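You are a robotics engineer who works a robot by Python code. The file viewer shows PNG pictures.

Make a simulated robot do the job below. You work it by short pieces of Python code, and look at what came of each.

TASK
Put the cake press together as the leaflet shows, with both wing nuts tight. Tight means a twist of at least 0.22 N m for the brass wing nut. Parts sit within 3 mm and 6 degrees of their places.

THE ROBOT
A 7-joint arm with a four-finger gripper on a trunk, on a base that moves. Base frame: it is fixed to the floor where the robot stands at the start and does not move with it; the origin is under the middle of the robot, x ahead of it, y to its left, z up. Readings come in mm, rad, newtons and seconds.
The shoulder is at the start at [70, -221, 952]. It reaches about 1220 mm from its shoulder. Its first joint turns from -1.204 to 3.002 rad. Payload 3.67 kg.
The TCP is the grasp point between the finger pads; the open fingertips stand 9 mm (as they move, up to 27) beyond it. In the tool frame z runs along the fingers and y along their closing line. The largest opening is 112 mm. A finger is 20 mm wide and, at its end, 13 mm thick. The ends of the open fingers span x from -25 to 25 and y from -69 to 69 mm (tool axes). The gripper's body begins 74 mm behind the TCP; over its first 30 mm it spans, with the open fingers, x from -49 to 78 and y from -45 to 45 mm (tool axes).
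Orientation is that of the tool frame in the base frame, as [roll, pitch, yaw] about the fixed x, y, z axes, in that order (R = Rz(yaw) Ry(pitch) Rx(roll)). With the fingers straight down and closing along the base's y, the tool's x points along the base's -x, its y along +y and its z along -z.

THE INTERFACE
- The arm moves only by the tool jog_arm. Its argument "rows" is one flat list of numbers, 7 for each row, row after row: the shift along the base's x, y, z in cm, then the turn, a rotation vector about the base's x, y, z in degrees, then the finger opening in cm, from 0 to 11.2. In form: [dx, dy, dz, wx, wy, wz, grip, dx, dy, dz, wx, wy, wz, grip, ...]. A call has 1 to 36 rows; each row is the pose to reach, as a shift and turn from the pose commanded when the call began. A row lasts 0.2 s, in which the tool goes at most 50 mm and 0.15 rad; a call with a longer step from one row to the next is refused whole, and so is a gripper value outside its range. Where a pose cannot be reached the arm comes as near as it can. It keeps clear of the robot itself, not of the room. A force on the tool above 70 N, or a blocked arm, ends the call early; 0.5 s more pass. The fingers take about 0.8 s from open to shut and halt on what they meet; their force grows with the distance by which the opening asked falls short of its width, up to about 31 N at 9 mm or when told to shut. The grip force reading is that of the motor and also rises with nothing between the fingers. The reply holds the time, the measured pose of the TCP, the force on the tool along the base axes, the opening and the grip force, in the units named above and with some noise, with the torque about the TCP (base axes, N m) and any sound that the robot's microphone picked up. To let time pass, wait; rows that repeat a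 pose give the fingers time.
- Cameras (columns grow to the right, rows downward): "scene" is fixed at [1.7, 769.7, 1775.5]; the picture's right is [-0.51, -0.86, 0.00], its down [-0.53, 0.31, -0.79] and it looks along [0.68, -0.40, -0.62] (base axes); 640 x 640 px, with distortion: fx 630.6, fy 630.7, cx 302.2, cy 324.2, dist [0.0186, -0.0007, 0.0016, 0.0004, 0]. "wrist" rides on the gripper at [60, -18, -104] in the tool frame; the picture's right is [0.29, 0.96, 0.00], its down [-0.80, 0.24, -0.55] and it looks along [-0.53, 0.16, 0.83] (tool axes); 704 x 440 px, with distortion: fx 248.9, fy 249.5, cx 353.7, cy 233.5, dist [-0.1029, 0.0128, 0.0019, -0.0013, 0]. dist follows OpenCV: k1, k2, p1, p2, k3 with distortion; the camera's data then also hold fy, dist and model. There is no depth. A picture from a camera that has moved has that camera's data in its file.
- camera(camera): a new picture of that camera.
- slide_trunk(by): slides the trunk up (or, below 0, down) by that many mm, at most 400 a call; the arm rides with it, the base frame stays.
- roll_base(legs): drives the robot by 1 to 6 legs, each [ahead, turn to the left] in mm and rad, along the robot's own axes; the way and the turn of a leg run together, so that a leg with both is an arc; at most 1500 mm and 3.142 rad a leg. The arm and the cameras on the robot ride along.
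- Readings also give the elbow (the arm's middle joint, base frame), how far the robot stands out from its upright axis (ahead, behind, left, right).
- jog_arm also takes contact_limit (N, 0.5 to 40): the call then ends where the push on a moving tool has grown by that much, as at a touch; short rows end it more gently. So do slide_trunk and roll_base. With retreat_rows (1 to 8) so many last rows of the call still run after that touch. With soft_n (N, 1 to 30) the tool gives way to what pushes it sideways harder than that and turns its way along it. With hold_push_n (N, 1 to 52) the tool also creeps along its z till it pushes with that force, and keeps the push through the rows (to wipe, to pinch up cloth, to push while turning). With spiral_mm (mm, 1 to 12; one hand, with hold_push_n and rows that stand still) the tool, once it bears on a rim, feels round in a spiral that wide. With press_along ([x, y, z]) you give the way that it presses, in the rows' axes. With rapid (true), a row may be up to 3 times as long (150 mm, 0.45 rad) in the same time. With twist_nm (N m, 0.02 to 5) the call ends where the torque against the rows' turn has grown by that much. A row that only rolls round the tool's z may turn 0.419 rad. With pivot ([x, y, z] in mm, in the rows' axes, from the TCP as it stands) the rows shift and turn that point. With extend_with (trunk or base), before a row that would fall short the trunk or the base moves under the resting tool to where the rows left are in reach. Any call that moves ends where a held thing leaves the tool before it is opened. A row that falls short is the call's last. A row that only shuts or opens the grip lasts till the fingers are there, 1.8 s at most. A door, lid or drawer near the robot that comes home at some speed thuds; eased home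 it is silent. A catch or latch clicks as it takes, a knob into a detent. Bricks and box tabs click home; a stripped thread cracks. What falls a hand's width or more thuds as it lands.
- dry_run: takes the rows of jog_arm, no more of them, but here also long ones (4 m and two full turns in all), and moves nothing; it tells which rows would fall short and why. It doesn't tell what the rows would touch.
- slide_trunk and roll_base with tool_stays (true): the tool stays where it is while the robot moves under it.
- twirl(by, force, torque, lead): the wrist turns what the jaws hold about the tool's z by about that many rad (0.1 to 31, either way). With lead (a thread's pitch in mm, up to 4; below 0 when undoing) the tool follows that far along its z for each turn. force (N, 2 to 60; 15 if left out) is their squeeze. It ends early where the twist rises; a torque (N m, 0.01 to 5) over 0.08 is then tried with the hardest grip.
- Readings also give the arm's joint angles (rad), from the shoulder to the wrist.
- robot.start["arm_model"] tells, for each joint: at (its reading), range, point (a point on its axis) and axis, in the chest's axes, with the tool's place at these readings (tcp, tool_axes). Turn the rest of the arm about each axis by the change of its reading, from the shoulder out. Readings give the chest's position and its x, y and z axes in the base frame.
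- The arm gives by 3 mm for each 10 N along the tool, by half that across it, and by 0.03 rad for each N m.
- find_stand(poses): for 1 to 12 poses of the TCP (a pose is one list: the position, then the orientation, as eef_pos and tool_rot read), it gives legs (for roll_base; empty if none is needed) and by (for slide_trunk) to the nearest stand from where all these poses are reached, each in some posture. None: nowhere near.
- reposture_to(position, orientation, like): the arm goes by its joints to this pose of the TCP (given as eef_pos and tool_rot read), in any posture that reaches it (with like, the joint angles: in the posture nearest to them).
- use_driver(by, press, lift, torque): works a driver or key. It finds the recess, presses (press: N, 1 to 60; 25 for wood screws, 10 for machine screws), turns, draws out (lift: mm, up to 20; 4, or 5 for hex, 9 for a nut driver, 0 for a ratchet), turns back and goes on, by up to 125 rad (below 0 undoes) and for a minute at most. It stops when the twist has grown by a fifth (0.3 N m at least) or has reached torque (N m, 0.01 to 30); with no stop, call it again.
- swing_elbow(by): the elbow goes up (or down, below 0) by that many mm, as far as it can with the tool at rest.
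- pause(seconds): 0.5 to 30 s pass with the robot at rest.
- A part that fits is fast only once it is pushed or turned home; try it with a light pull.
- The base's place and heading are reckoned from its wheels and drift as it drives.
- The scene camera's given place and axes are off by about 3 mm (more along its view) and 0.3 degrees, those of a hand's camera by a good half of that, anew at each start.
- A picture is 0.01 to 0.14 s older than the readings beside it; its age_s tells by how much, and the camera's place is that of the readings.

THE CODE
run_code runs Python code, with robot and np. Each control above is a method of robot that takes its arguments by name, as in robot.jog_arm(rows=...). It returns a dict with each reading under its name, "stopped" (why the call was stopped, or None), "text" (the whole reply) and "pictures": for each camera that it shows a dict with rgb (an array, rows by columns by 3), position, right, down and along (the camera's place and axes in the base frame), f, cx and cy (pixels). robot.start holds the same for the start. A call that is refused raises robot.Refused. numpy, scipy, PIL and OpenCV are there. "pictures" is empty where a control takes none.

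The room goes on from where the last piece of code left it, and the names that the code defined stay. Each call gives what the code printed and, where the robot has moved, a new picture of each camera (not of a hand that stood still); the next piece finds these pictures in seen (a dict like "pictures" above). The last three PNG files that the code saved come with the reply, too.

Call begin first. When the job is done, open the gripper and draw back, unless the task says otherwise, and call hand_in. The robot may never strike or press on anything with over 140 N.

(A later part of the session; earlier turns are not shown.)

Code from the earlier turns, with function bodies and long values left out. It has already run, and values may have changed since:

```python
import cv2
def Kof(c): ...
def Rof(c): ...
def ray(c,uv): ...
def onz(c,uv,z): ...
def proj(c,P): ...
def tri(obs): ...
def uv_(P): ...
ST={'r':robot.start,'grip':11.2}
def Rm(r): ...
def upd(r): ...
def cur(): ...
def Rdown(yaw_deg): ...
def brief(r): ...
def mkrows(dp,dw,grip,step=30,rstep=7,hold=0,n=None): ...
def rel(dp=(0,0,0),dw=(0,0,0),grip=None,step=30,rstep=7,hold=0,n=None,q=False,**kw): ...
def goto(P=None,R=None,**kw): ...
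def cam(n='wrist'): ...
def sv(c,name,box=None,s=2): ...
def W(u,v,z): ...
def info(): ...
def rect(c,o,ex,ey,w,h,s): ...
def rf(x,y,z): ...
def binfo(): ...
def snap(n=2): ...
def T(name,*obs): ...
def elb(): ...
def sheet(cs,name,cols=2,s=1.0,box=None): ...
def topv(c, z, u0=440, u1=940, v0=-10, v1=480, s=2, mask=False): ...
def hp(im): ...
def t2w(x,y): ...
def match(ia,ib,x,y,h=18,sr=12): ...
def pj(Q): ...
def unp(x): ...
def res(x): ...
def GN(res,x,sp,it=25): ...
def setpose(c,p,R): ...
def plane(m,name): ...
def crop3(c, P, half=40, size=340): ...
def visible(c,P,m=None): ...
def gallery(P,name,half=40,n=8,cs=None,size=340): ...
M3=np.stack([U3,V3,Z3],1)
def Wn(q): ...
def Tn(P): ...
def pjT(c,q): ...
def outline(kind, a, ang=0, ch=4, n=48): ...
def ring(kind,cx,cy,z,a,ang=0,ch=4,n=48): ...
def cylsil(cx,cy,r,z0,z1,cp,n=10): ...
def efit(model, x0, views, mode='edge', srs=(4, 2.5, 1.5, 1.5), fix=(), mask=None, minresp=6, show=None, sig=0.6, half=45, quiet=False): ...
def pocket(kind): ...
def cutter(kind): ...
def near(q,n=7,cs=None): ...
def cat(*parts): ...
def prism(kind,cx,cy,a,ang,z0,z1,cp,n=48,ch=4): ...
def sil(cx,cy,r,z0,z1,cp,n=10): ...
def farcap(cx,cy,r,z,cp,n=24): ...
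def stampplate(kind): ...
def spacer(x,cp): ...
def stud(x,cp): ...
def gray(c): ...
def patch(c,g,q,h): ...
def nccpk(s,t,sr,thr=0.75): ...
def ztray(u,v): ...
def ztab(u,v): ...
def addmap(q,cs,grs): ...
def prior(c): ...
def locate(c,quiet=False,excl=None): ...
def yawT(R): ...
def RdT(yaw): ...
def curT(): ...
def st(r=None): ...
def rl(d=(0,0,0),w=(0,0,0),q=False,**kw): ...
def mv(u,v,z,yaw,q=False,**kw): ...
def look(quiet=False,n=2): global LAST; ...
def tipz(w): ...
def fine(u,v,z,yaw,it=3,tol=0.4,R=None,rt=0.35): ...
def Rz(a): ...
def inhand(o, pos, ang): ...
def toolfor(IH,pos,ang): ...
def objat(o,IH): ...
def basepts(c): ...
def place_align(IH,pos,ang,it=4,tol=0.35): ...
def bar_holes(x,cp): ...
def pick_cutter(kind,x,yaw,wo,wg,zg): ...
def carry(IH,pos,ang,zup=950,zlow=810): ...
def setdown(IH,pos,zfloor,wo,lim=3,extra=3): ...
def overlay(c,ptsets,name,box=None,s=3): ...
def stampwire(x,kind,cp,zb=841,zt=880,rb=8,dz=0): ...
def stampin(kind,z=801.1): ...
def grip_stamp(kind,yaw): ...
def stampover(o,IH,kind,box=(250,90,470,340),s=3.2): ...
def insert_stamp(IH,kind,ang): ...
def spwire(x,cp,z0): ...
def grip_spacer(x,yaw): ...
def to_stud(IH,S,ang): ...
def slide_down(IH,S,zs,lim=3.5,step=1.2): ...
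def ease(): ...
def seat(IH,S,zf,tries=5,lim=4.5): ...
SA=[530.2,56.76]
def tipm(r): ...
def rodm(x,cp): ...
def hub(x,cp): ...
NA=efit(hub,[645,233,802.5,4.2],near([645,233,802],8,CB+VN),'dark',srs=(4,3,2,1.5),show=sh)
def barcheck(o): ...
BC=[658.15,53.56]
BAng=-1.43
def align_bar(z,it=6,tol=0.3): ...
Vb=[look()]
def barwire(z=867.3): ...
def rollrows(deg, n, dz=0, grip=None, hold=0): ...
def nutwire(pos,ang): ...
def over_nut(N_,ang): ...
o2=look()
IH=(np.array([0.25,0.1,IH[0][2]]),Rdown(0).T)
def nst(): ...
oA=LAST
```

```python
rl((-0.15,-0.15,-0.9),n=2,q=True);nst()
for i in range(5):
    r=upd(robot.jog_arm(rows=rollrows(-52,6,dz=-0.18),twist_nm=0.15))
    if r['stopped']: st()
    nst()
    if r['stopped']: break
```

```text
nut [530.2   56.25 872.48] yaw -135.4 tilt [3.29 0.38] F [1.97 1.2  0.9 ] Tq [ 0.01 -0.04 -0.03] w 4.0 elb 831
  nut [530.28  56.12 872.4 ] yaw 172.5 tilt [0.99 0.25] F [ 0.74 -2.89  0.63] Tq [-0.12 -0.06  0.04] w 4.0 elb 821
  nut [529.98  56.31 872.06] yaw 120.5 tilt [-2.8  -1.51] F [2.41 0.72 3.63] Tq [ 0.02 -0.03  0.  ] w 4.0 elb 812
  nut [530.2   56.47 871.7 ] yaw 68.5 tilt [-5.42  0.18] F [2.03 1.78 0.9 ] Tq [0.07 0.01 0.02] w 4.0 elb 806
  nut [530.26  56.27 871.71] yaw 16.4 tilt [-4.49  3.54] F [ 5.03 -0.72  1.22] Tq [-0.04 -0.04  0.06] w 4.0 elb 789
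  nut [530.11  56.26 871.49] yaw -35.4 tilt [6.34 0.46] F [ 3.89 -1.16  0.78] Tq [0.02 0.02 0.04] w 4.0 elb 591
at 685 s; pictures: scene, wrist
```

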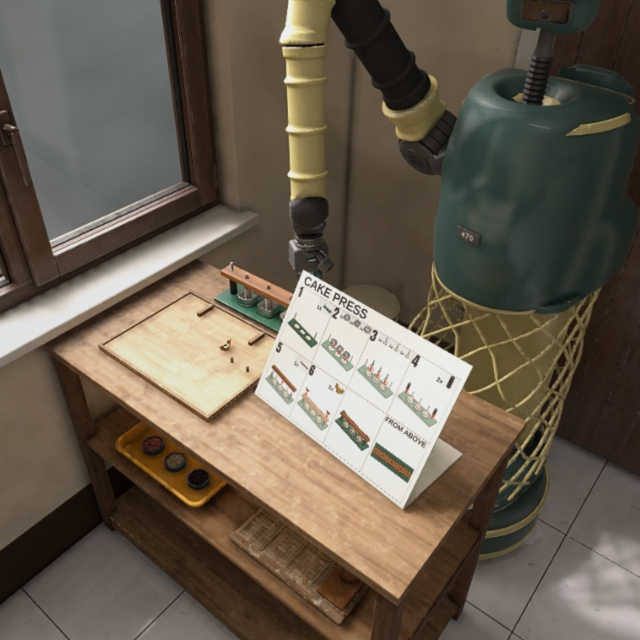

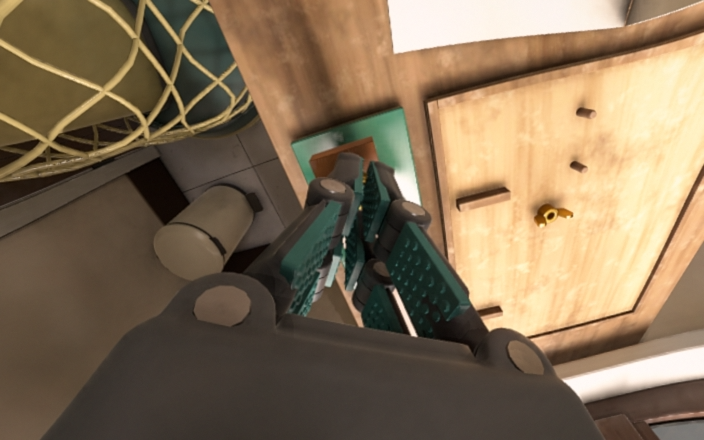

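```python
ease();nst()
rl(grip=46,n=1,hold=1,q=True)
o=look()
yw=yawT(o['RT'])
a=overlay(o,nutwire([SA[0],SA[1],871.5],yw),None,(300,130,420,260),5.5)
r=upd(robot.jog_arm(rows=rollrows(180,12)));st()
o=look()
b=overlay(o,nutwire([SA[0],SA[1],871.5],yw),None,(300,130,420,260),5.5)
sheet([a,b],'a.png',2)
```

```text
nut [530.13  56.28 871.44] yaw -35.5 tilt [5.09 1.68] F [ 1.82 -2.56  0.59] Tq [-0.04 -0.05  0.02] w 4.0 elb 585
loc n 216 med 0.13 corr [-0.15 -0.15  0.54 -1.45  0.67 -0.36] | TCP [530.73  56.26 907.06] yaw -35.53 tilt mrad [-5.49 -1.88]
t 690.5 T [530.74  54.98 907.  ] yaw 144.7 tilt [ 4.55 -3.95] F [ 0.62 -0.34  0.1 ] Tq [ 0.01 -0.04  0.02] w 46.2 gf 0.1 elb 758 q7 0.185 stop None
loc n 148 med 0.13 corr [-0.33  0.03  0.35 -0.4  -0.06  1.47] | TCP [530.75  55.84 907.09] yaw 144.63 tilt mrad [ 3.56 -4.02]
at 691 s; pictures: scene, wrist, a.png
```

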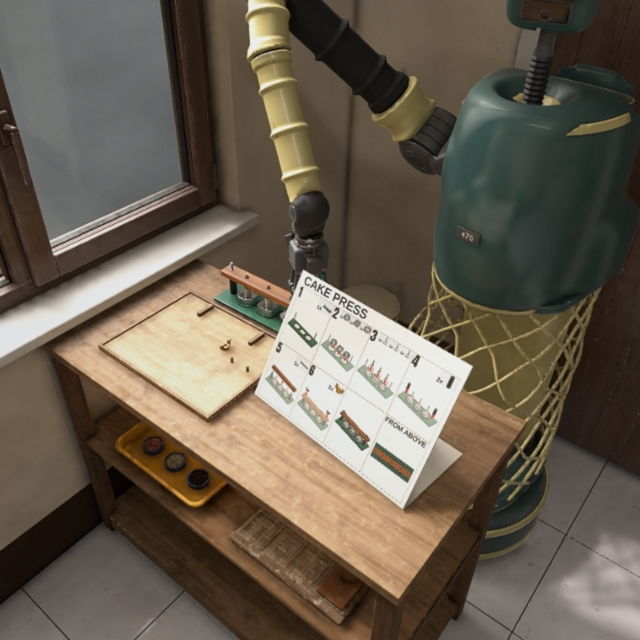

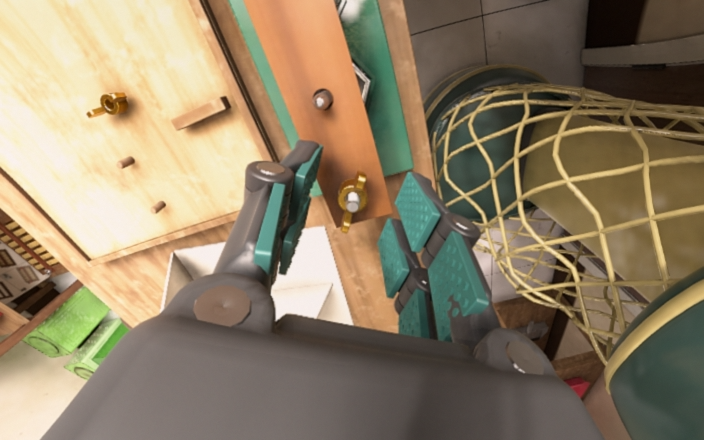

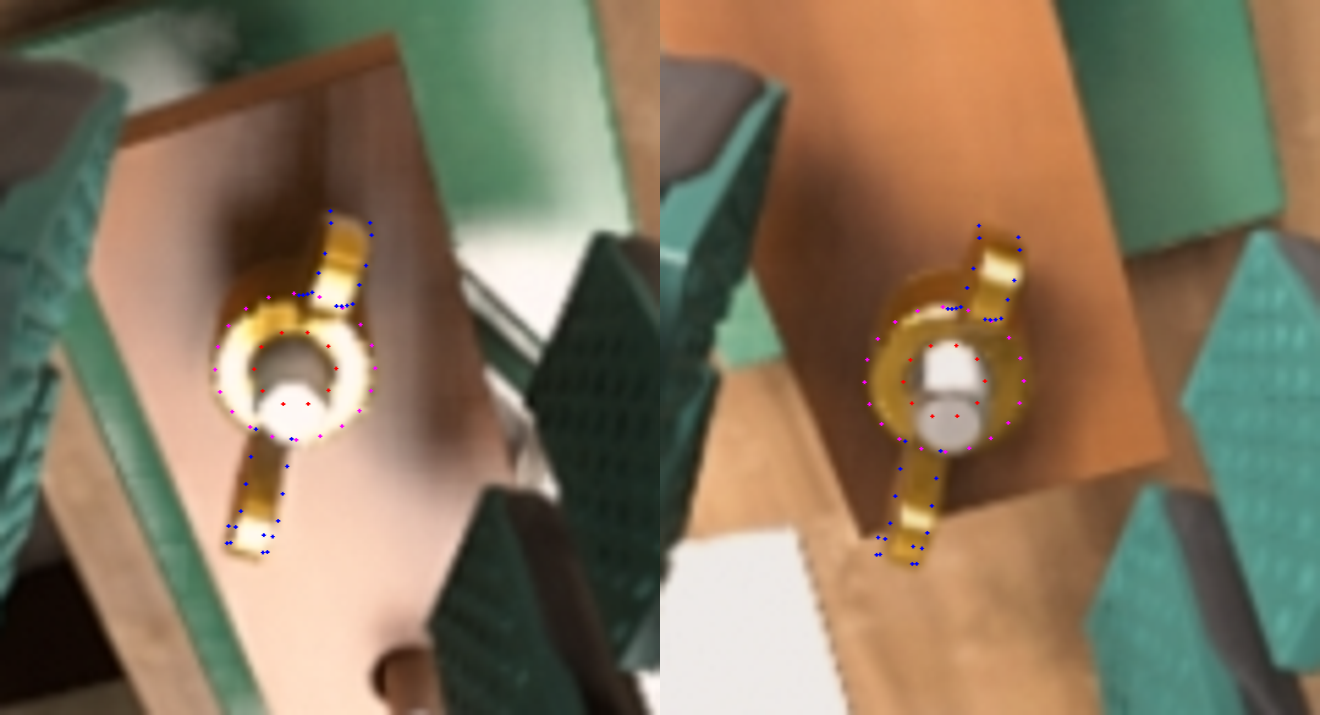

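```python
IH=(np.array([0.0,0.05,35.8]),Rdown(0).T)
def centre(S,zn,it=3,tol=0.3):
    for i in range(it+1):
        o=look(True);pp,aa,tt=objat(o,IH);d=np.array([S[0],S[1],zn+0.15])-pp
        if i==it or (np.abs(d[:2]).max()<tol and abs(d[2])<0.5): break
        rl(d*0.7,q=True,step=2)
    print('  centred',d,'yaw %.1f'%aa)
def ease2(th=2.0):
    F=np.array(ST['r']['mean force'])@M3
    if np.hypot(F[0],F[1])>th or abs(F[2]-1)>2.5:
        rl((F[0]*0.12,F[1]*0.12,(F[2]-1)*0.2),n=2,q=True)
def stroke(S,zn,deg=180,rate=5,lim=0.12,chunk=90):
    centre(S,zn)
    rl(grip=12,n=1,q=True);rl(grip=0,n=1,hold=1,q=True)
    if ST['r']['grip_width']>5.5: st();print('odd grip');return None
    nst();ease2()
    done=0
    while done<deg-0.1:
        a=min(chunk,deg-done,36*rate)
        r=upd(robot.jog_arm(rows=rollrows(-a,int(np.ceil(a/rate)),dz=-1.25*a/360),twist_nm=lim));done+=a
        if r['stopped']: st();nst();return None
        extra=[l for l in r['text'].split('\n') if 'sound' in l or 'heard' in l]
        if extra: print(extra)
        pp=nst()
        if done<deg-0.1: ease2()
    return pp[2]
def rewind(deg=180):
    rl(grip=46,n=1,hold=1,q=True)
    assert ST['r']['grip_width']>44
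    r=upd(robot.jog_arm(rows=rollrows(deg,12)))
    if r['stopped']: st()
SA2=[530.25,56.35];zn=871.45
for k in range(3):
    z=stroke(SA2,zn)
    if z is None: break
    zn-=0.625;print('stroke',k,'z',z,'expected',zn)
    rewind()
```

```text
centred [ 0.73 -0.34 -0.25] yaw 144.6
  nut [529.75  56.59 871.15] yaw 144.6 tilt [-2.13  4.41] F [-1.55 -0.53 -0.09] Tq [-0.03 -0.01  0.02] w 4.3 elb 760
  nut [530.51  56.78 870.61] yaw 54.5 tilt [-0.78  3.43] F [ 3.07 -0.35  0.56] Tq [ 0.03 -0.11  0.03] w 4.3 elb 689
  nut [530.66  55.83 870.57] yaw -35.5 tilt [0.75 3.01] F [ 6.23 -3.59  0.44] Tq [0.14 0.11 0.01] w 4.3 elb 544
stroke 0 z 870.5709846646778 expected 870.825
  centred [ 0.02 -0.04  0.14] yaw 144.8
  nut [530.2   56.2  870.34] yaw 144.7 tilt [0.33 1.87] F [-0.09  1.27  0.62] Tq [ 0.01 -0.03 -0.02] w 3.9 elb 742
  nut [530.14  56.18 869.88] yaw 54.6 tilt [3.77 2.67] F [-1.78 -1.13  0.01] Tq [ 0.04 -0.01  0.02] w 3.9 elb 660
  nut [530.05  56.22 869.79] yaw -35.5 tilt [5.83 2.53] F [ 0.81 -3.44 -0.06] Tq [-0.07 -0.01  0.02] w 3.9 elb 546
stroke 1 z 869.7946506394377 expected 870.2
  centred [ 0.13  0.17 -0.5 ] yaw 144.7
  nut [530.33  56.12 870.23] yaw 144.6 tilt [-2.67  4.06] F [ 2.   -1.97 -0.09] Tq [-0.02 -0.02 -0.02] w 3.7 elb 743
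  nut [530.18  56.03 869.73] yaw 54.9 tilt [1.56 5.68] F [-1.82 -0.91  0.26] Tq [ 0.04 -0.04  0.  ] w 3.7 elb 653
  nut [530.03  56.22 869.52] yaw -35.3 tilt [ 2.31 -0.84] F [ 3.76 -0.65  0.73] Tq [-0.02 -0.06  0.03] w 3.7 elb 543
stroke 2 z 869.5156293693609 expected 869.575
at 744 s; pictures: scene, wrist
```

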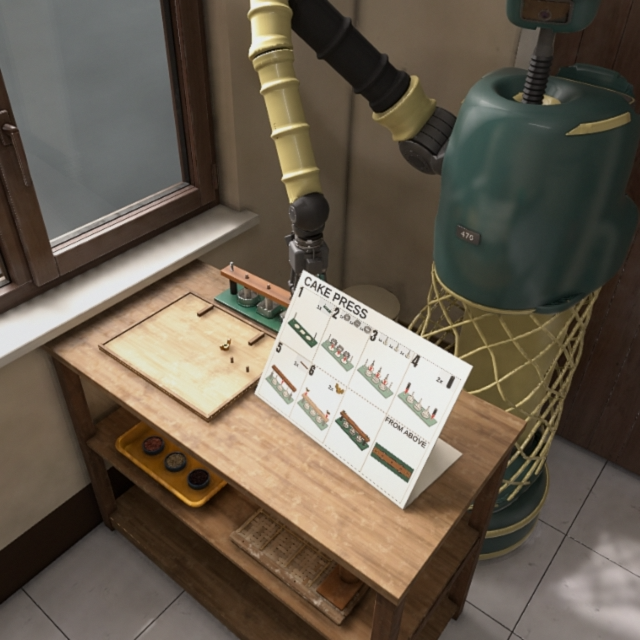

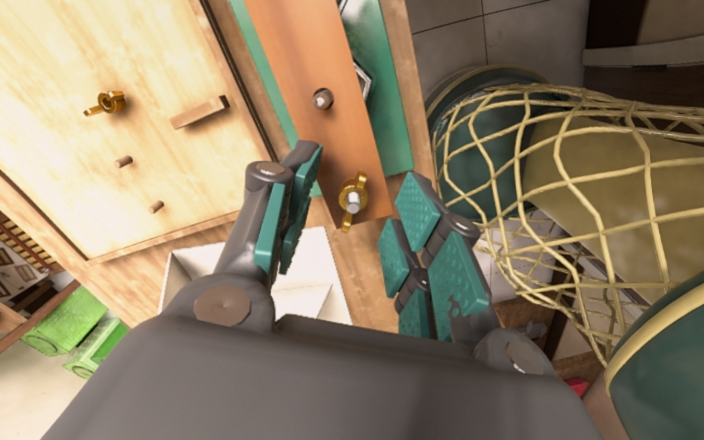

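```python
SA2=[530.2,56.25]
o=look(True);a=overlay(o,nutwire([SA2[0],SA2[1],zn],yawT(o['RT'])),'a.png',(310,150,400,250),7)
for k in range(5):
    z=stroke(SA2,zn,rate=3 if zn>869 else 1.67,chunk=90 if zn>869 else 60,lim=0.12)
    if z is None: break
    zn-=0.625;print('stroke',k,'z',z,'expected',zn)
    rewind()
```

```text
centred [ 0.44  0.02 -0.11] yaw 144.6
  nut [530.03  56.15 869.15] yaw 144.6 tilt [-1.03  1.93] F [ 0.92  1.01 -0.09] Tq [ 0.01 -0.08 -0.03] w 4.0 elb 744
  nut [530.16  56.16 868.62] yaw 54.8 tilt [3.48 5.34] F [-1.19 -0.18  0.96] Tq [-0.04  0.04  0.02] w 4.0 elb 658
  nut [530.15  56.01 868.55] yaw -35.3 tilt [1.75 2.12] F [ 3.9  -0.82  0.01] Tq [-0.01 -0.05  0.04] w 4.0 elb 540
stroke 0 z 868.5496855531894 expected 868.95
  centred [0.12 0.19 0.34] yaw 144.7
  nut [530.03  56.19 867.96] yaw 144.6 tilt [0.14 2.09] F [-0.07  0.56  0.24] Tq [ 0.    0.01 -0.01] w 4.2 elb 738
  nut [530.    56.33 867.52] yaw 84.7 tilt [-2.21 -0.82] F [ 2.95 -0.87 -0.2 ] Tq [ 0.04 -0.04  0.02] w 4.2 elb 686
  nut [530.17  56.17 867.74] yaw 24.7 tilt [-3.08  2.85] F [ 3.04 -0.67  0.07] Tq [-0.03 -0.03  0.  ] w 4.2 elb 599
  nut [530.19  55.99 867.48] yaw -35.4 tilt [ 0.4  -0.89] F [ 1.28  1.78 -0.06] Tq [ 0.02 -0.01  0.02] w 4.2 elb 547
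stroke 1 z 867.4834075415502 expected 868.325
  centred [ 0.42  0.34 -0.3 ] yaw 144.5
  nut [530.06  56.13 868.08] yaw 144.4 tilt [-3.18  1.91] F [1.33 2.01 0.41] Tq [ 0.02 -0.02  0.01] w 4.0 elb 737
  nut [529.91  56.19 867.7 ] yaw 84.7 tilt [1.88 0.86] F [-1.3  -0.13  1.08] Tq [-0.02  0.02  0.03] w 4.0 elb 692
  nut [530.13  56.   867.65] yaw 24.6 tilt [1.94 5.21] F [ 1.45  0.82 -0.07] Tq [ 0.05 -0.03 -0.01] w 4.0 elb 598
  nut [530.03  56.03 867.6 ] yaw -35.0 tilt [6.41 1.59] F [-2.24 -0.8  -0.02] Tq [-0.04 -0.07  0.02] w 4.0 elb 547
stroke 2 z 867.5982682084721 expected 867.7
  centred [-0.22 -0.16  0.31] yaw 144.7
  nut [530.34  55.93 866.83] yaw 144.6 tilt [-2.7   5.46] F [ 0.54 -2.74 -0.26] Tq [-0.05  0.04  0.  ] w 4.1 elb 738
  nut [529.9   55.9  866.47] yaw 84.9 tilt [2.26 5.58] F [-2.07 -0.08 -0.22] Tq [-0.04  0.05  0.05] w 4.1 elb 693
  nut [529.78  55.93 866.63] yaw 24.9 tilt [5.03 3.5 ] F [-1.3   0.32  0.92] Tq [-0.04  0.14  0.01] w 4.1 elb 609
t 853.4 T [531.1   56.24 902.4 ] yaw 23.0 tilt [-5.29 -2.89] F [-1.03 -0.47  0.4 ] Tq [-0.01 -0.02 -0.07] w 4.1 gf 28.3 elb 605 q7 2.08 stop stopped in row 3: the torque grew by the amount asked; the commanded pose is now the measured one
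    stopped in row 3: the torque grew by the amount asked; the commanded pose is now the measured one
  nut [529.8   55.99 866.44] yaw 23.1 tilt [7.21 2.32] F [-1.4  -0.38  0.81] Tq [-0.01  0.01 -0.07] w 4.1 elb 605
at 854 s; pictures: scene, wrist, a.png
```

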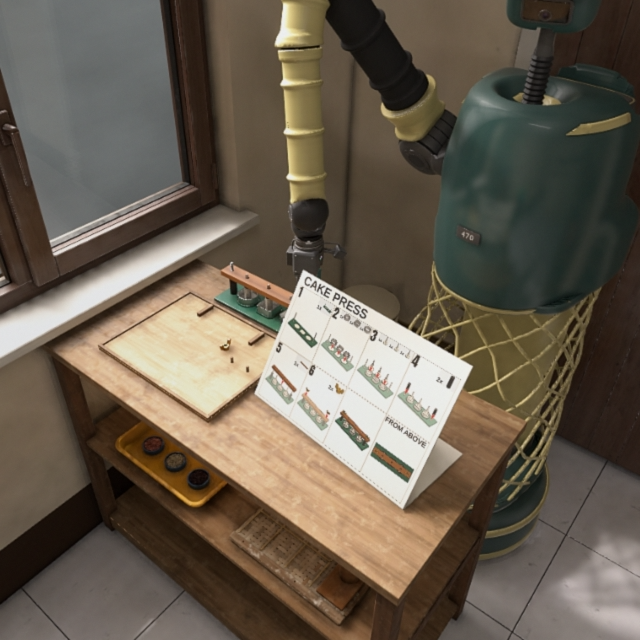

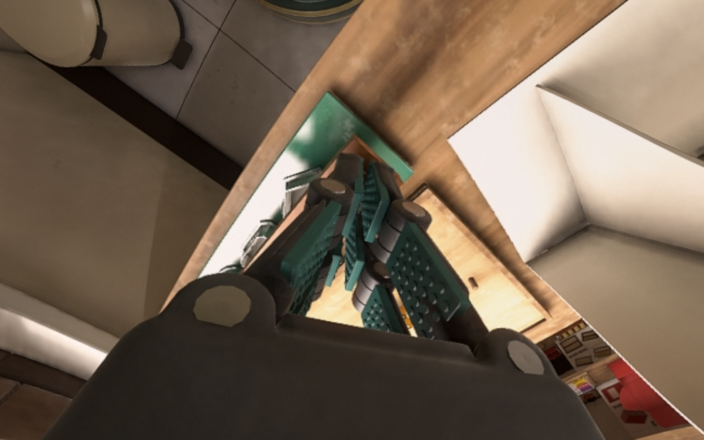

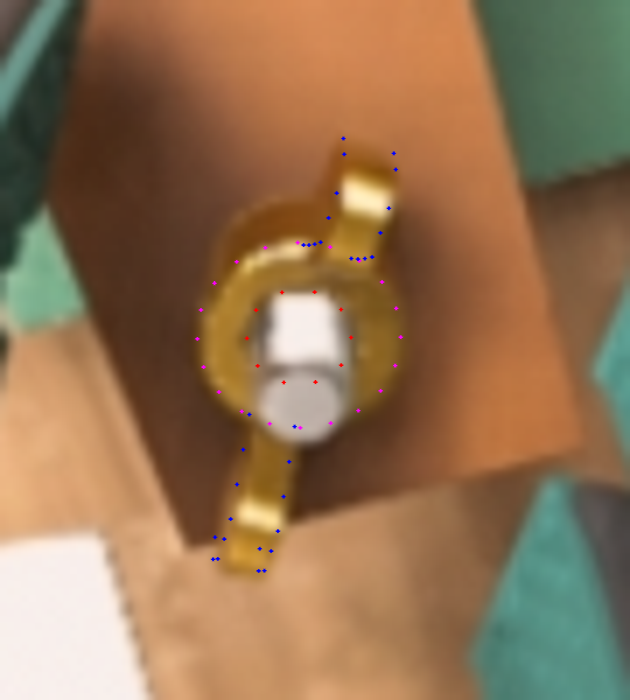

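```python
def tq(n=6):
    T_=[];F_=[]
    for i in range(n):
        r=upd(robot.pause(seconds=0.5));T_.append(np.array(r['torque'])@M3);F_.append(np.array(r['mean force'])@M3)
    return np.mean(T_,0),np.mean(F_,0),np.array(T_)[:,2]
def tstep(a,n=None,lim=None):
    kw={} if lim is None else dict(twist_nm=lim)
    r=upd(robot.jog_arm(rows=rollrows(-a,n or max(2,int(a*2))),**kw));t1=(np.array(r['torque'])@M3)[2]
    ex=[l for l in r['text'].split('\n') if not l.startswith(('time_s','eef_pos','tool_rot','ft_force','torque','grip_width','gripper_force','joint angles','elbow','trunk travel','robot x','stands out','chest','joints allow','mean force')) and l.strip()]
    T_,F_,al=tq(4);o=look(True)
    print('step %.1f yaw %.2f first %.2f T'%(a,yawT(o['RT']),t1),np.round(T_,3).tolist(),al,'F',F_,'w',ST['r']['grip_width'],'TCP',o['T'],ex)
    return T_[2]
print(tq());oS=look(True)
for i in range(4):
    t=tstep(1.0)
    if abs(t)>0.2: break
```

```text
(array([ 0.  ,  0.02, -0.04]), array([-1.38, -0.47,  0.72]), array([-0.04, -0.03, -0.02, -0.06, -0.04, -0.07]))
step 1.0 yaw 22.35 first 0.15 T [-0.003, 0.014, 0.06] [0.06 0.05 0.07 0.06] F [-1.74 -0.54  0.1 ] w 4.1 TCP [530.14  55.97 902.33] []
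step 1.0 yaw 21.28 first 0.16 T [0.009, 0.002, 0.08] [0.09 0.13 0.02 0.08] F [-1.48 -0.36  0.56] w 4.1 TCP [530.21  55.95 902.25] []
step 1.0 yaw 20.15 first 0.15 T [-0.006, -0.038, 0.073] [ 0.16 -0.02 -0.01  0.16] F [-1.22  0.17  1.09] w 4.1 TCP [530.19  56.   902.32] []
step 1.0 yaw 18.92 first 0.15 T [-0.011, 0.065, -0.012] [-0.08  0.05  0.08 -0.1 ] F [-1.38 -0.43  0.94] w 4.1 TCP [530.16  55.98 902.21] []
at 870 s; pictures: scene, wrist
```

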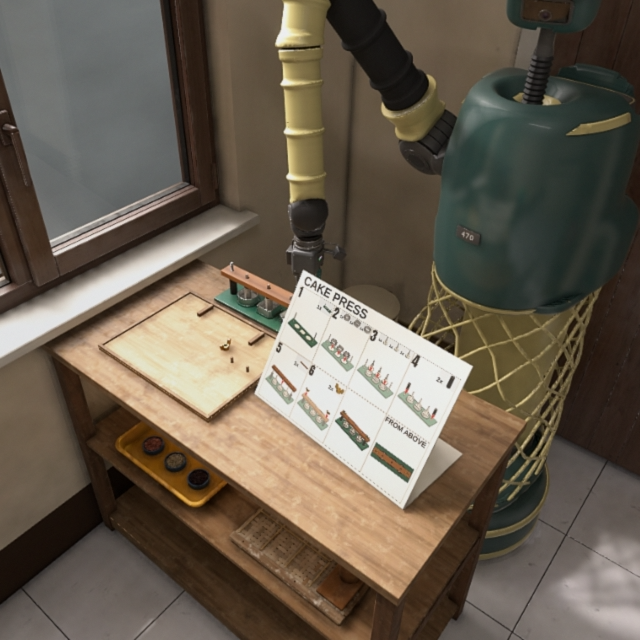

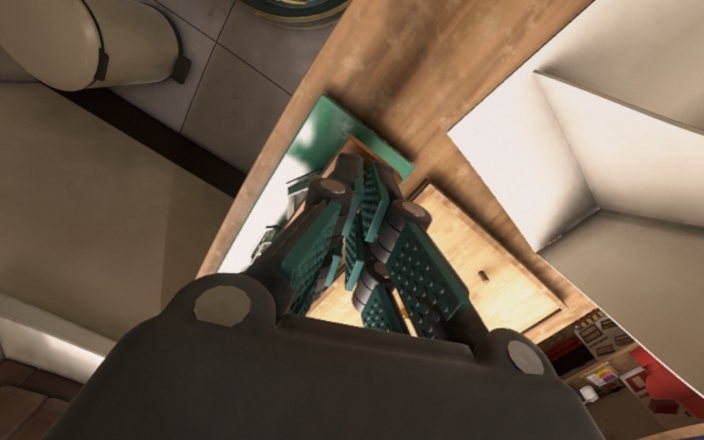

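```python
def basecorners(z=795):
    a=np.radians(BAng);e=np.array([np.cos(a),np.sin(a)]);n=np.array([-e[1],e[0]])
    P=[np.r_[np.array(BC)+s*e+t*n,z] for s in np.linspace(-154,154,60) for t in (-49,49)]+[np.r_[np.array(BC)+s*e+t*n,z] for t in np.linspace(-49,49,20) for s in (-154,154)]
    return np.array(P)
ims=[]
for c_ in (Vb[1],oS,LAST):
    im=topv(c_,795,490,690,-10,120,3.3).copy()
    for q in basecorners(): cv2.circle(im,(int((q[0]-490)*3.3),int((120-q[1])*3.3)),1,(255,0,0),-1)
    ims.append(im)
sheet(ims,'a.png',2)
```

```text
at 870 s; pictures: a.png
```

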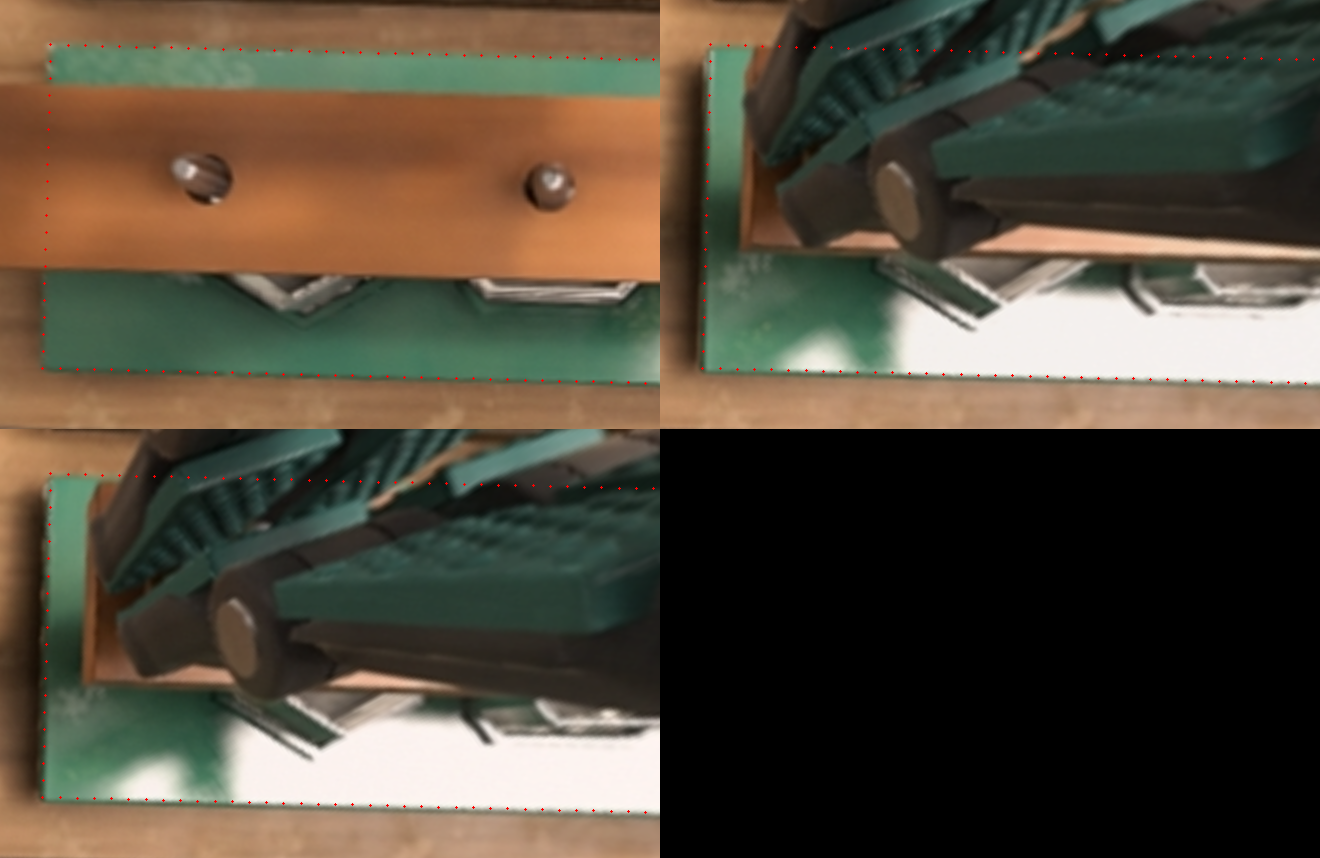

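```python
KN=('time_s','eef_pos','tool_rot','ft_force','torque','grip_width','gripper_force','joint angles','elbow','trunk travel','robot x','stands out','chest','joints allow','mean force')
def tstep(a,n=None,lim=None):
    kw={} if lim is None else dict(twist_nm=lim)
    r=upd(robot.jog_arm(rows=rollrows(-a,n or max(2,int(a*1.5))),**kw));T_=np.array(r['torque'])@M3
    ex=[l for l in r['text'].split('\n') if not l.startswith(KN) and l.strip()]
    print('yaw %.1f'%yawT(curT()[1]),'T',T_,'F',np.array(r['ft_force'])@M3,'w',r['grip_width'],'gf',r['gripper_force'],ex)
    return T_[2]
hist=[]
for i in range(8):
    hist.append(tstep(3))
    if hist[-1]>0.27: break
```

```text
yaw 16.2 T [0.06 0.03 0.19] F [ 0.8  1.3 -0.3] w 4.3 gf 28.0 []
yaw 13.4 T [-0.02  0.18  0.06] F [-0.96 -0.29  1.4 ] w 4.3 gf 28.8 []
yaw 10.7 T [ 0.04 -0.06  0.15] F [-1.06  0.6   1.4 ] w 4.3 gf 28.8 []
yaw 7.5 T [ 0.06 -0.05  0.18] F [-2.15 -1.77  0.6 ] w 4.3 gf 28.2 []
yaw 4.7 T [-0.01 -0.01  0.17] F [-1.69 -1.4  -0.5 ] w 4.3 gf 28.3 []
yaw 1.6 T [0.01 0.12 0.16] F [-2.2   0.39  0.5 ] w 4.3 gf 28.2 []
yaw -1.5 T [-0.05 -0.07  0.17] F [-2.05 -0.63  0.9 ] w 4.3 gf 28.8 []
yaw -4.4 T [0.02 0.09 0.18] F [-0.72 -0.8   0.  ] w 4.3 gf 28.0 []
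at 878 s; pictures: scene, wrist
```

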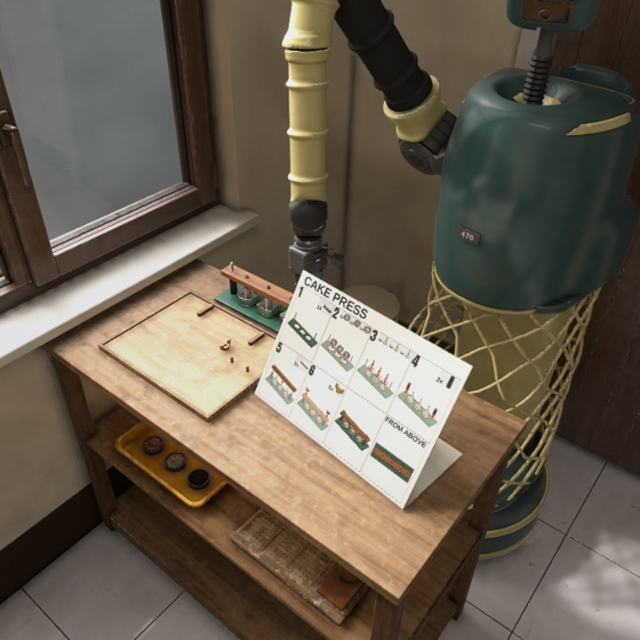

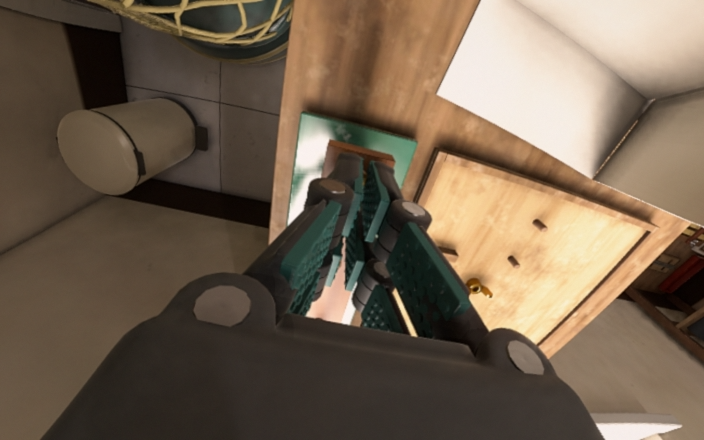

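```python
print(tq(8))
for lim in (0.18,):
    t0=(np.array(ST['r']['torque'])@M3)[2]
    print('start',t0,'limit',lim);tstep(4,n=10,lim=lim)
print(tq(6))
```

```text
(array([ 0.  , -0.01,  0.08]), array([-1.12, -0.37,  0.58]), array([0.13, 0.11, 0.08, 0.07, 0.09, 0.06, 0.07, 0.05]))
start 0.05 limit 0.18
yaw -8.4 T [0.   0.   0.19] F [-1.51  0.24  0.1 ] w 4.2 gf 28.4 []
(array([0.  , 0.  , 0.07]), array([-1.33, -0.46,  0.52]), array([0.06, 0.1 , 0.09, 0.09, 0.04, 0.07]))
at 888 s; pictures: scene, wrist
```

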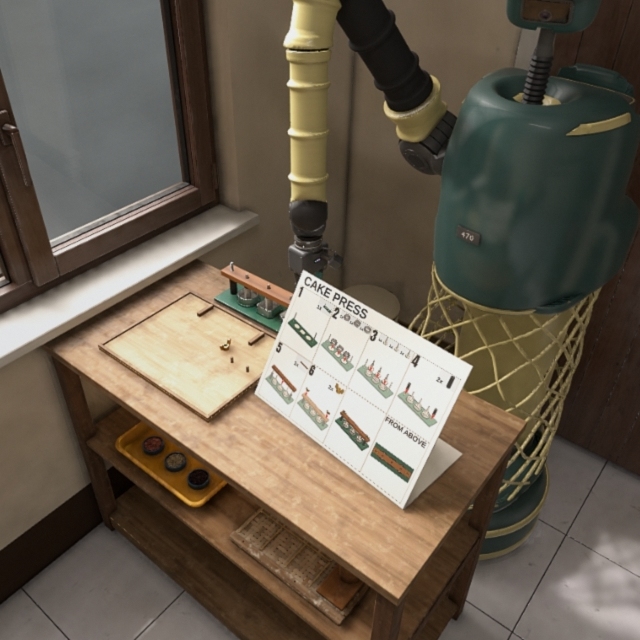

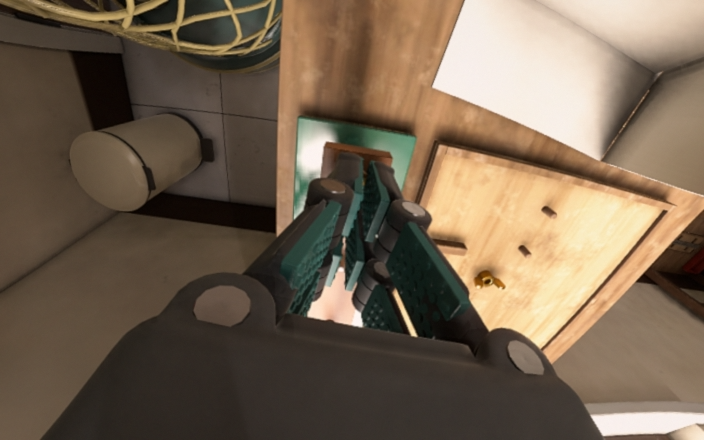

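```python
for i in range(3):
    t=tstep(8,n=12,lim=0.26)
    if ST['r']['stopped']: break
print(tq(3))
rewind()
o=look();yw=yawT(o['RT'])
SA2=[530.1,56.0]
overlay(o,nutwire([SA2[0],SA2[1],867.2],yw),'a.png',(310,150,400,250),7)
```

```text
yaw -16.4 T [0.06 0.08 0.21] F [-1.97 -0.13  0.1 ] w 4.6 gf 28.9 []
yaw -24.2 T [0.01 0.04 0.27] F [-2.14 -0.59  0.6 ] w 4.6 gf 27.9 []
yaw -32.5 T [ 0.02 -0.03  0.27] F [1.4  1.19 0.1 ] w 4.6 gf 28.5 []
(array([ 0.06, -0.  ,  0.12]), array([1.89, 1.32, 0.08]), array([0.13, 0.12, 0.11]))
loc n 142 med 0.11 corr [-0.33 -0.1   0.95 -0.22 -0.47  0.79] | TCP [529.85  56.21 901.65] yaw 147.09 tilt mrad [ 2.8  -7.63]
at 903 s; pictures: scene, wrist, a.png
```

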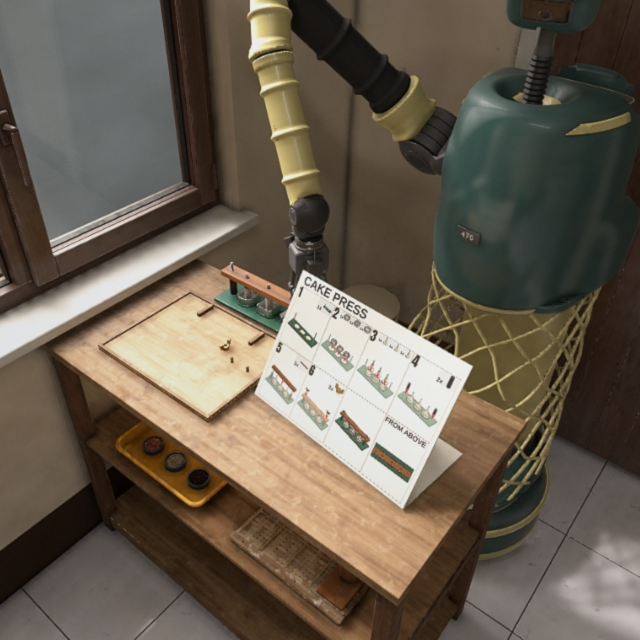

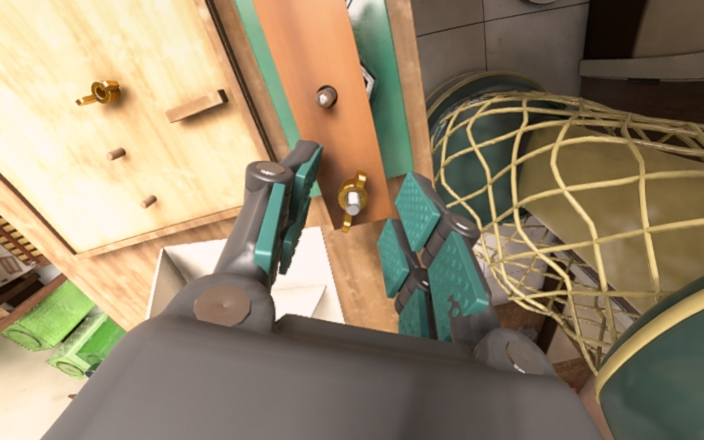

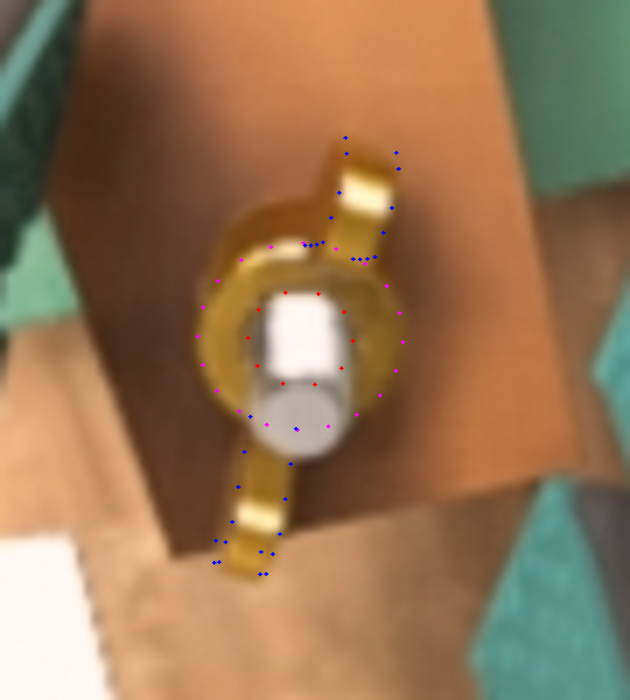

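```python
centre(SA2,866.9)
rl(grip=12,n=1,q=True);rl(grip=0,n=1,hold=1,q=True);nst();ease2()
hist=[]
for i in range(7):
    hist.append(tstep(7,n=10,lim=0.45))
    if ST['r']['stopped'] or (len(hist)>1 and np.mean(hist[-2:])>=0.31): break
print(tq(2))
```

```text
centred [-0.13  0.11  0.39] yaw 147.1
  nut [530.66  55.64 866.87] yaw 147.1 tilt [-3.31  7.01] F [ 0.83  1.39 -0.09] Tq [0.   0.01 0.04] w 3.9 elb 742
yaw 140.8 T [-0.06  0.    0.22] F [-4.07 -0.63  0.1 ] w 4.5 gf 28.8 []
yaw 133.7 T [-0.06 -0.01  0.28] F [-1.36 -1.09  0.3 ] w 4.5 gf 28.5 []
yaw 126.9 T [-0.01 -0.01  0.31] F [-2.61 -0.42  0.  ] w 4.5 gf 28.9 []
yaw 119.4 T [0.01 0.03 0.29] F [-2.42  0.36 -0.6 ] w 4.5 gf 28.5 []
yaw 112.8 T [-0.24 -0.09  0.4 ] F [-0.26 -0.12  0.8 ] w 4.5 gf 29.1 []
(array([-0.21, -0.09,  0.17]), array([-0.9 ,  0.03, -0.04]), array([0.2 , 0.13]))
at 920 s; pictures: scene, wrist
```

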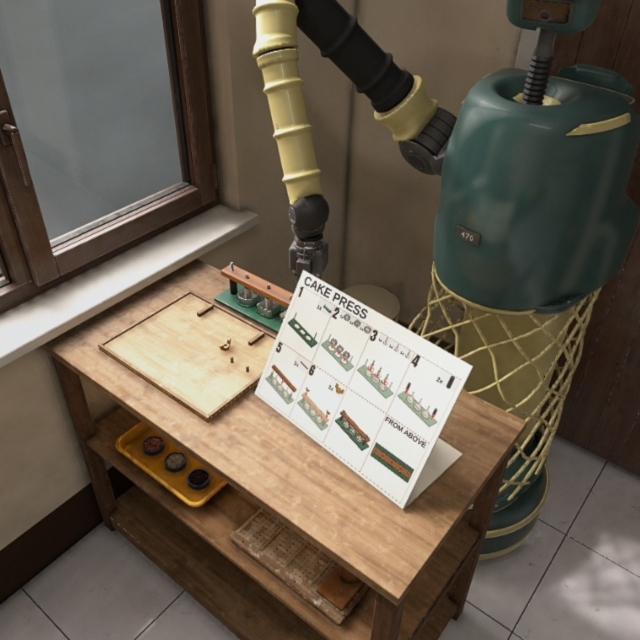

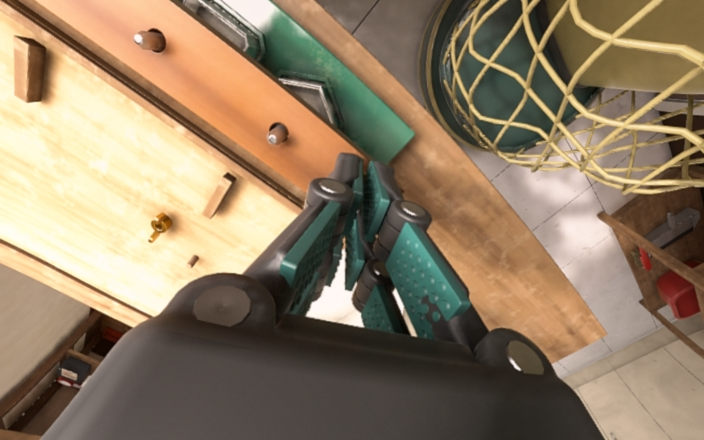

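```python
rl(grip=30,n=1,hold=1,q=True);rl((0,0,25),step=3,q=True);oN=look()
a=overlay(oN,nutwire([SA2[0],SA2[1],867.2],113),None,(310,130,400,240),6)
rl((0,0,25),step=8,q=True)
mv(700,70,950,75,step=20,grip=100,q=True);Vc=[look()]
mv(800,60,945,20,step=20,q=True);Vc.append(look())
mv(830,55,945,-20,step=20,q=True);Vc.append(look());print(elb())
sh=[]
x=efit(tipm(3),[786,50.4,892,3],Vc,'bright',srs=(4,3,2,1.5),fix=(2,),show=sh)
b=overlay(Vc[0],barwire()+[(basecorners(),(255,0,0))],'b.png',(100,0,680,280),2.4)
sheet([a]+sh,'a.png',4)
```

```text
loc n 194 med 0.13 corr [-0.42  0.05  0.17 -0.82 -1.17 -1.68] | TCP [530.18  56.58 927.97] yaw 112.28 tilt mrad [ 0.53 -8.77]
loc n 207 med 0.09 corr [-0.37 -0.21 -0.3  -0.71 -0.31 -0.16] | TCP [701.22  70.24 948.98] yaw 74.58 tilt mrad [-1.03  0.32]
loc n 181 med 0.11 corr [-0.43  0.04  0.03  1.24 -0.21 -1.21] | TCP [798.17  59.45 943.78] yaw 20.06 tilt mrad [-1.28 -6.77]
loc n 282 med 0.10 corr [-0.25 -0.29 -0.11 -0.08 -0.32 -1.02] | TCP [830.04  54.56 944.99] yaw -20.10 tilt mrad [2.65 1.06]
749
fit [785.63  50.46 892.     2.99] n 17 sd 0.17 err [0.1  0.1  0.07]
at 932 s; pictures: scene, wrist, b.png
```

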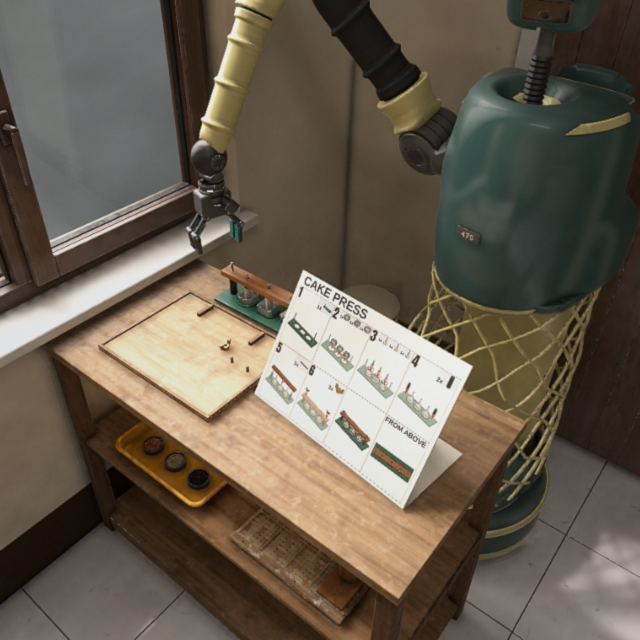

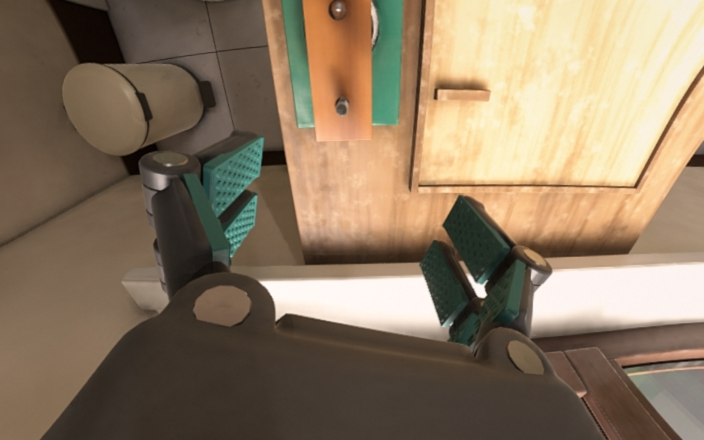

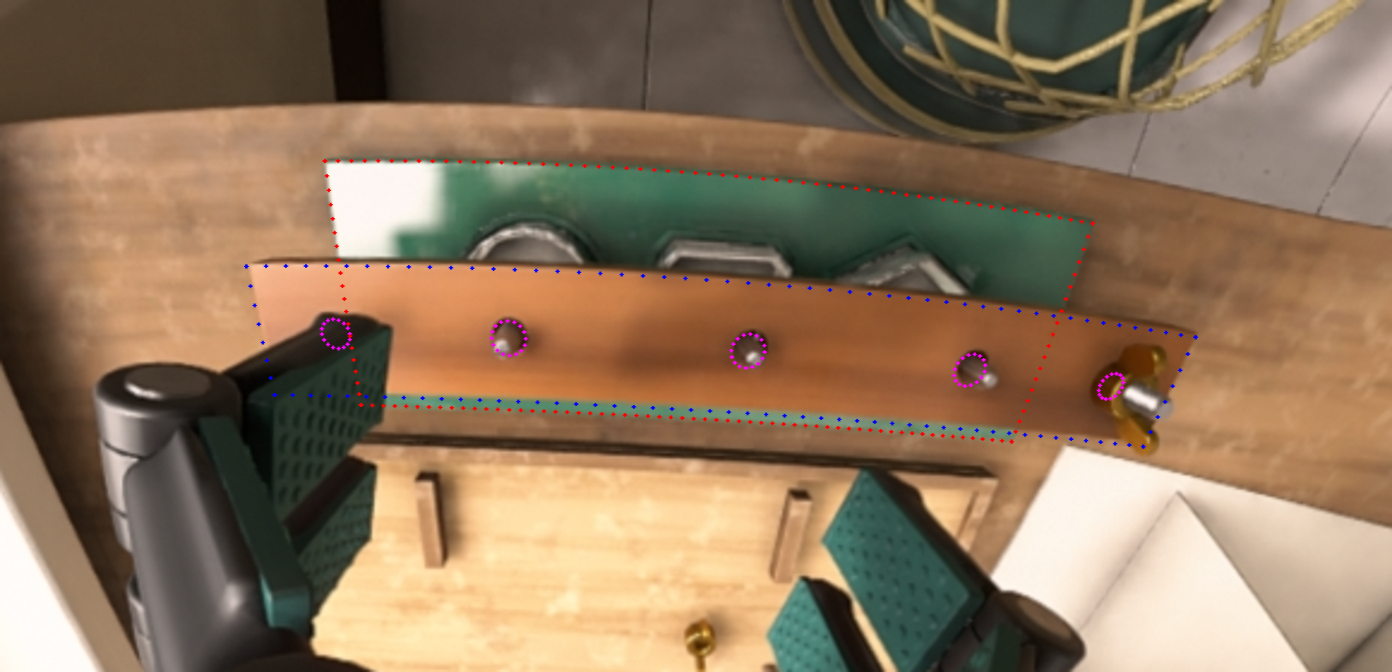

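```python
ims=[]
for c_ in Vc[1:]:
    im=topv(c_,892,785.8-8,785.8+8,50.45-8,50.45+8,16).copy();cv2.circle(im,(128,128),48,(255,0,0),1,cv2.LINE_AA);ims.append(im)
sheet(ims,'c.png',2)
mv(700,200,950,60,step=25,q=True)
o0=over_nut(NA,92.5)
rl(grip=14,n=1,q=True);rl(grip=8,n=1,q=True);oa=look()
rl(grip=0,n=1,hold=1);o1=look()
IH=inhand(o1,[NA[0],NA[1],792.6],yawT(o1['RT']));print(IH[0]);IH=(np.array([IH[0][0],0.1,IH[0][2]]),Rdown(0).T)
if ST['r']['grip_width']<5.5:
    rl((0,0,12),step=2);o2=look()
    ims=[overlay(oa,nutwire([NA[0],NA[1],792.6],92.5),None,(325,135,405,260),5.8)]
    for o_ in (o1,o2):
        pp,aa,tt=objat(o_,IH);ims.append(overlay(o_,nutwire(pp,aa),None,(325,135,405,260),5.8))
    sheet(ims,'b.png',3)
```

```text
err [ 0.58  2.06 -6.01] deg [ 0.19 -0.31  0.18]
  err [-0.32  0.22 -0.8 ] deg [ 0.22 -0.32  0.18]
  err [ 0.44 -0.12 -0.17] deg [-0.09  0.05  0.17]
  err [-0.18  0.35 -0.64] deg [0.3  0.31 0.17]
  err [-0.15  0.35 -0.7 ] deg [0.3  0.32 0.17]
  err [ 0.29 -0.    0.1 ] deg [0.29 0.3  0.18]
loc n 200 med 0.12 corr [-0.45 -0.22 -0.18 -0.65 -1.86 -0.04] | TCP [645.42 231.5  828.33] yaw 92.31 tilt mrad [ 4.3  -5.56]
t 950.2 T [644.7  232.47 829.8 ] yaw 92.3 tilt [ 2.79 -4.89] F [-0.5  -0.21  0.41] Tq [-0.02 -0.02 -0.03] w 4.1 gf 28.3 elb 776 q7 0.574 stop None
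loc n 201 med 0.12 corr [ 0.16 -0.69 -0.66 -1.12 -0.81 -0.49] | TCP [645.43 230.99 828.58] yaw 92.32 tilt mrad [ 3.82 -5.64]
[-0.25 -0.23 35.98]
t 952.2 T [645.86 231.29 840.9 ] yaw 92.4 tilt [ 4.71 -2.81] F [-0.87 -0.64 -0.1 ] Tq [-0.02 -0.02  0.  ] w 4.1 gf 28.4 elb 779 q7 0.562 stop None
loc n 215 med 0.11 corr [-0.21  0.38 -0.58 -1.43 -0.48 -0.36] | TCP [645.62 231.35 840.24] yaw 92.33 tilt mrad [ 4.04 -5.85]
at 953 s; pictures: scene, wrist, c.png, a.png, b.png
```

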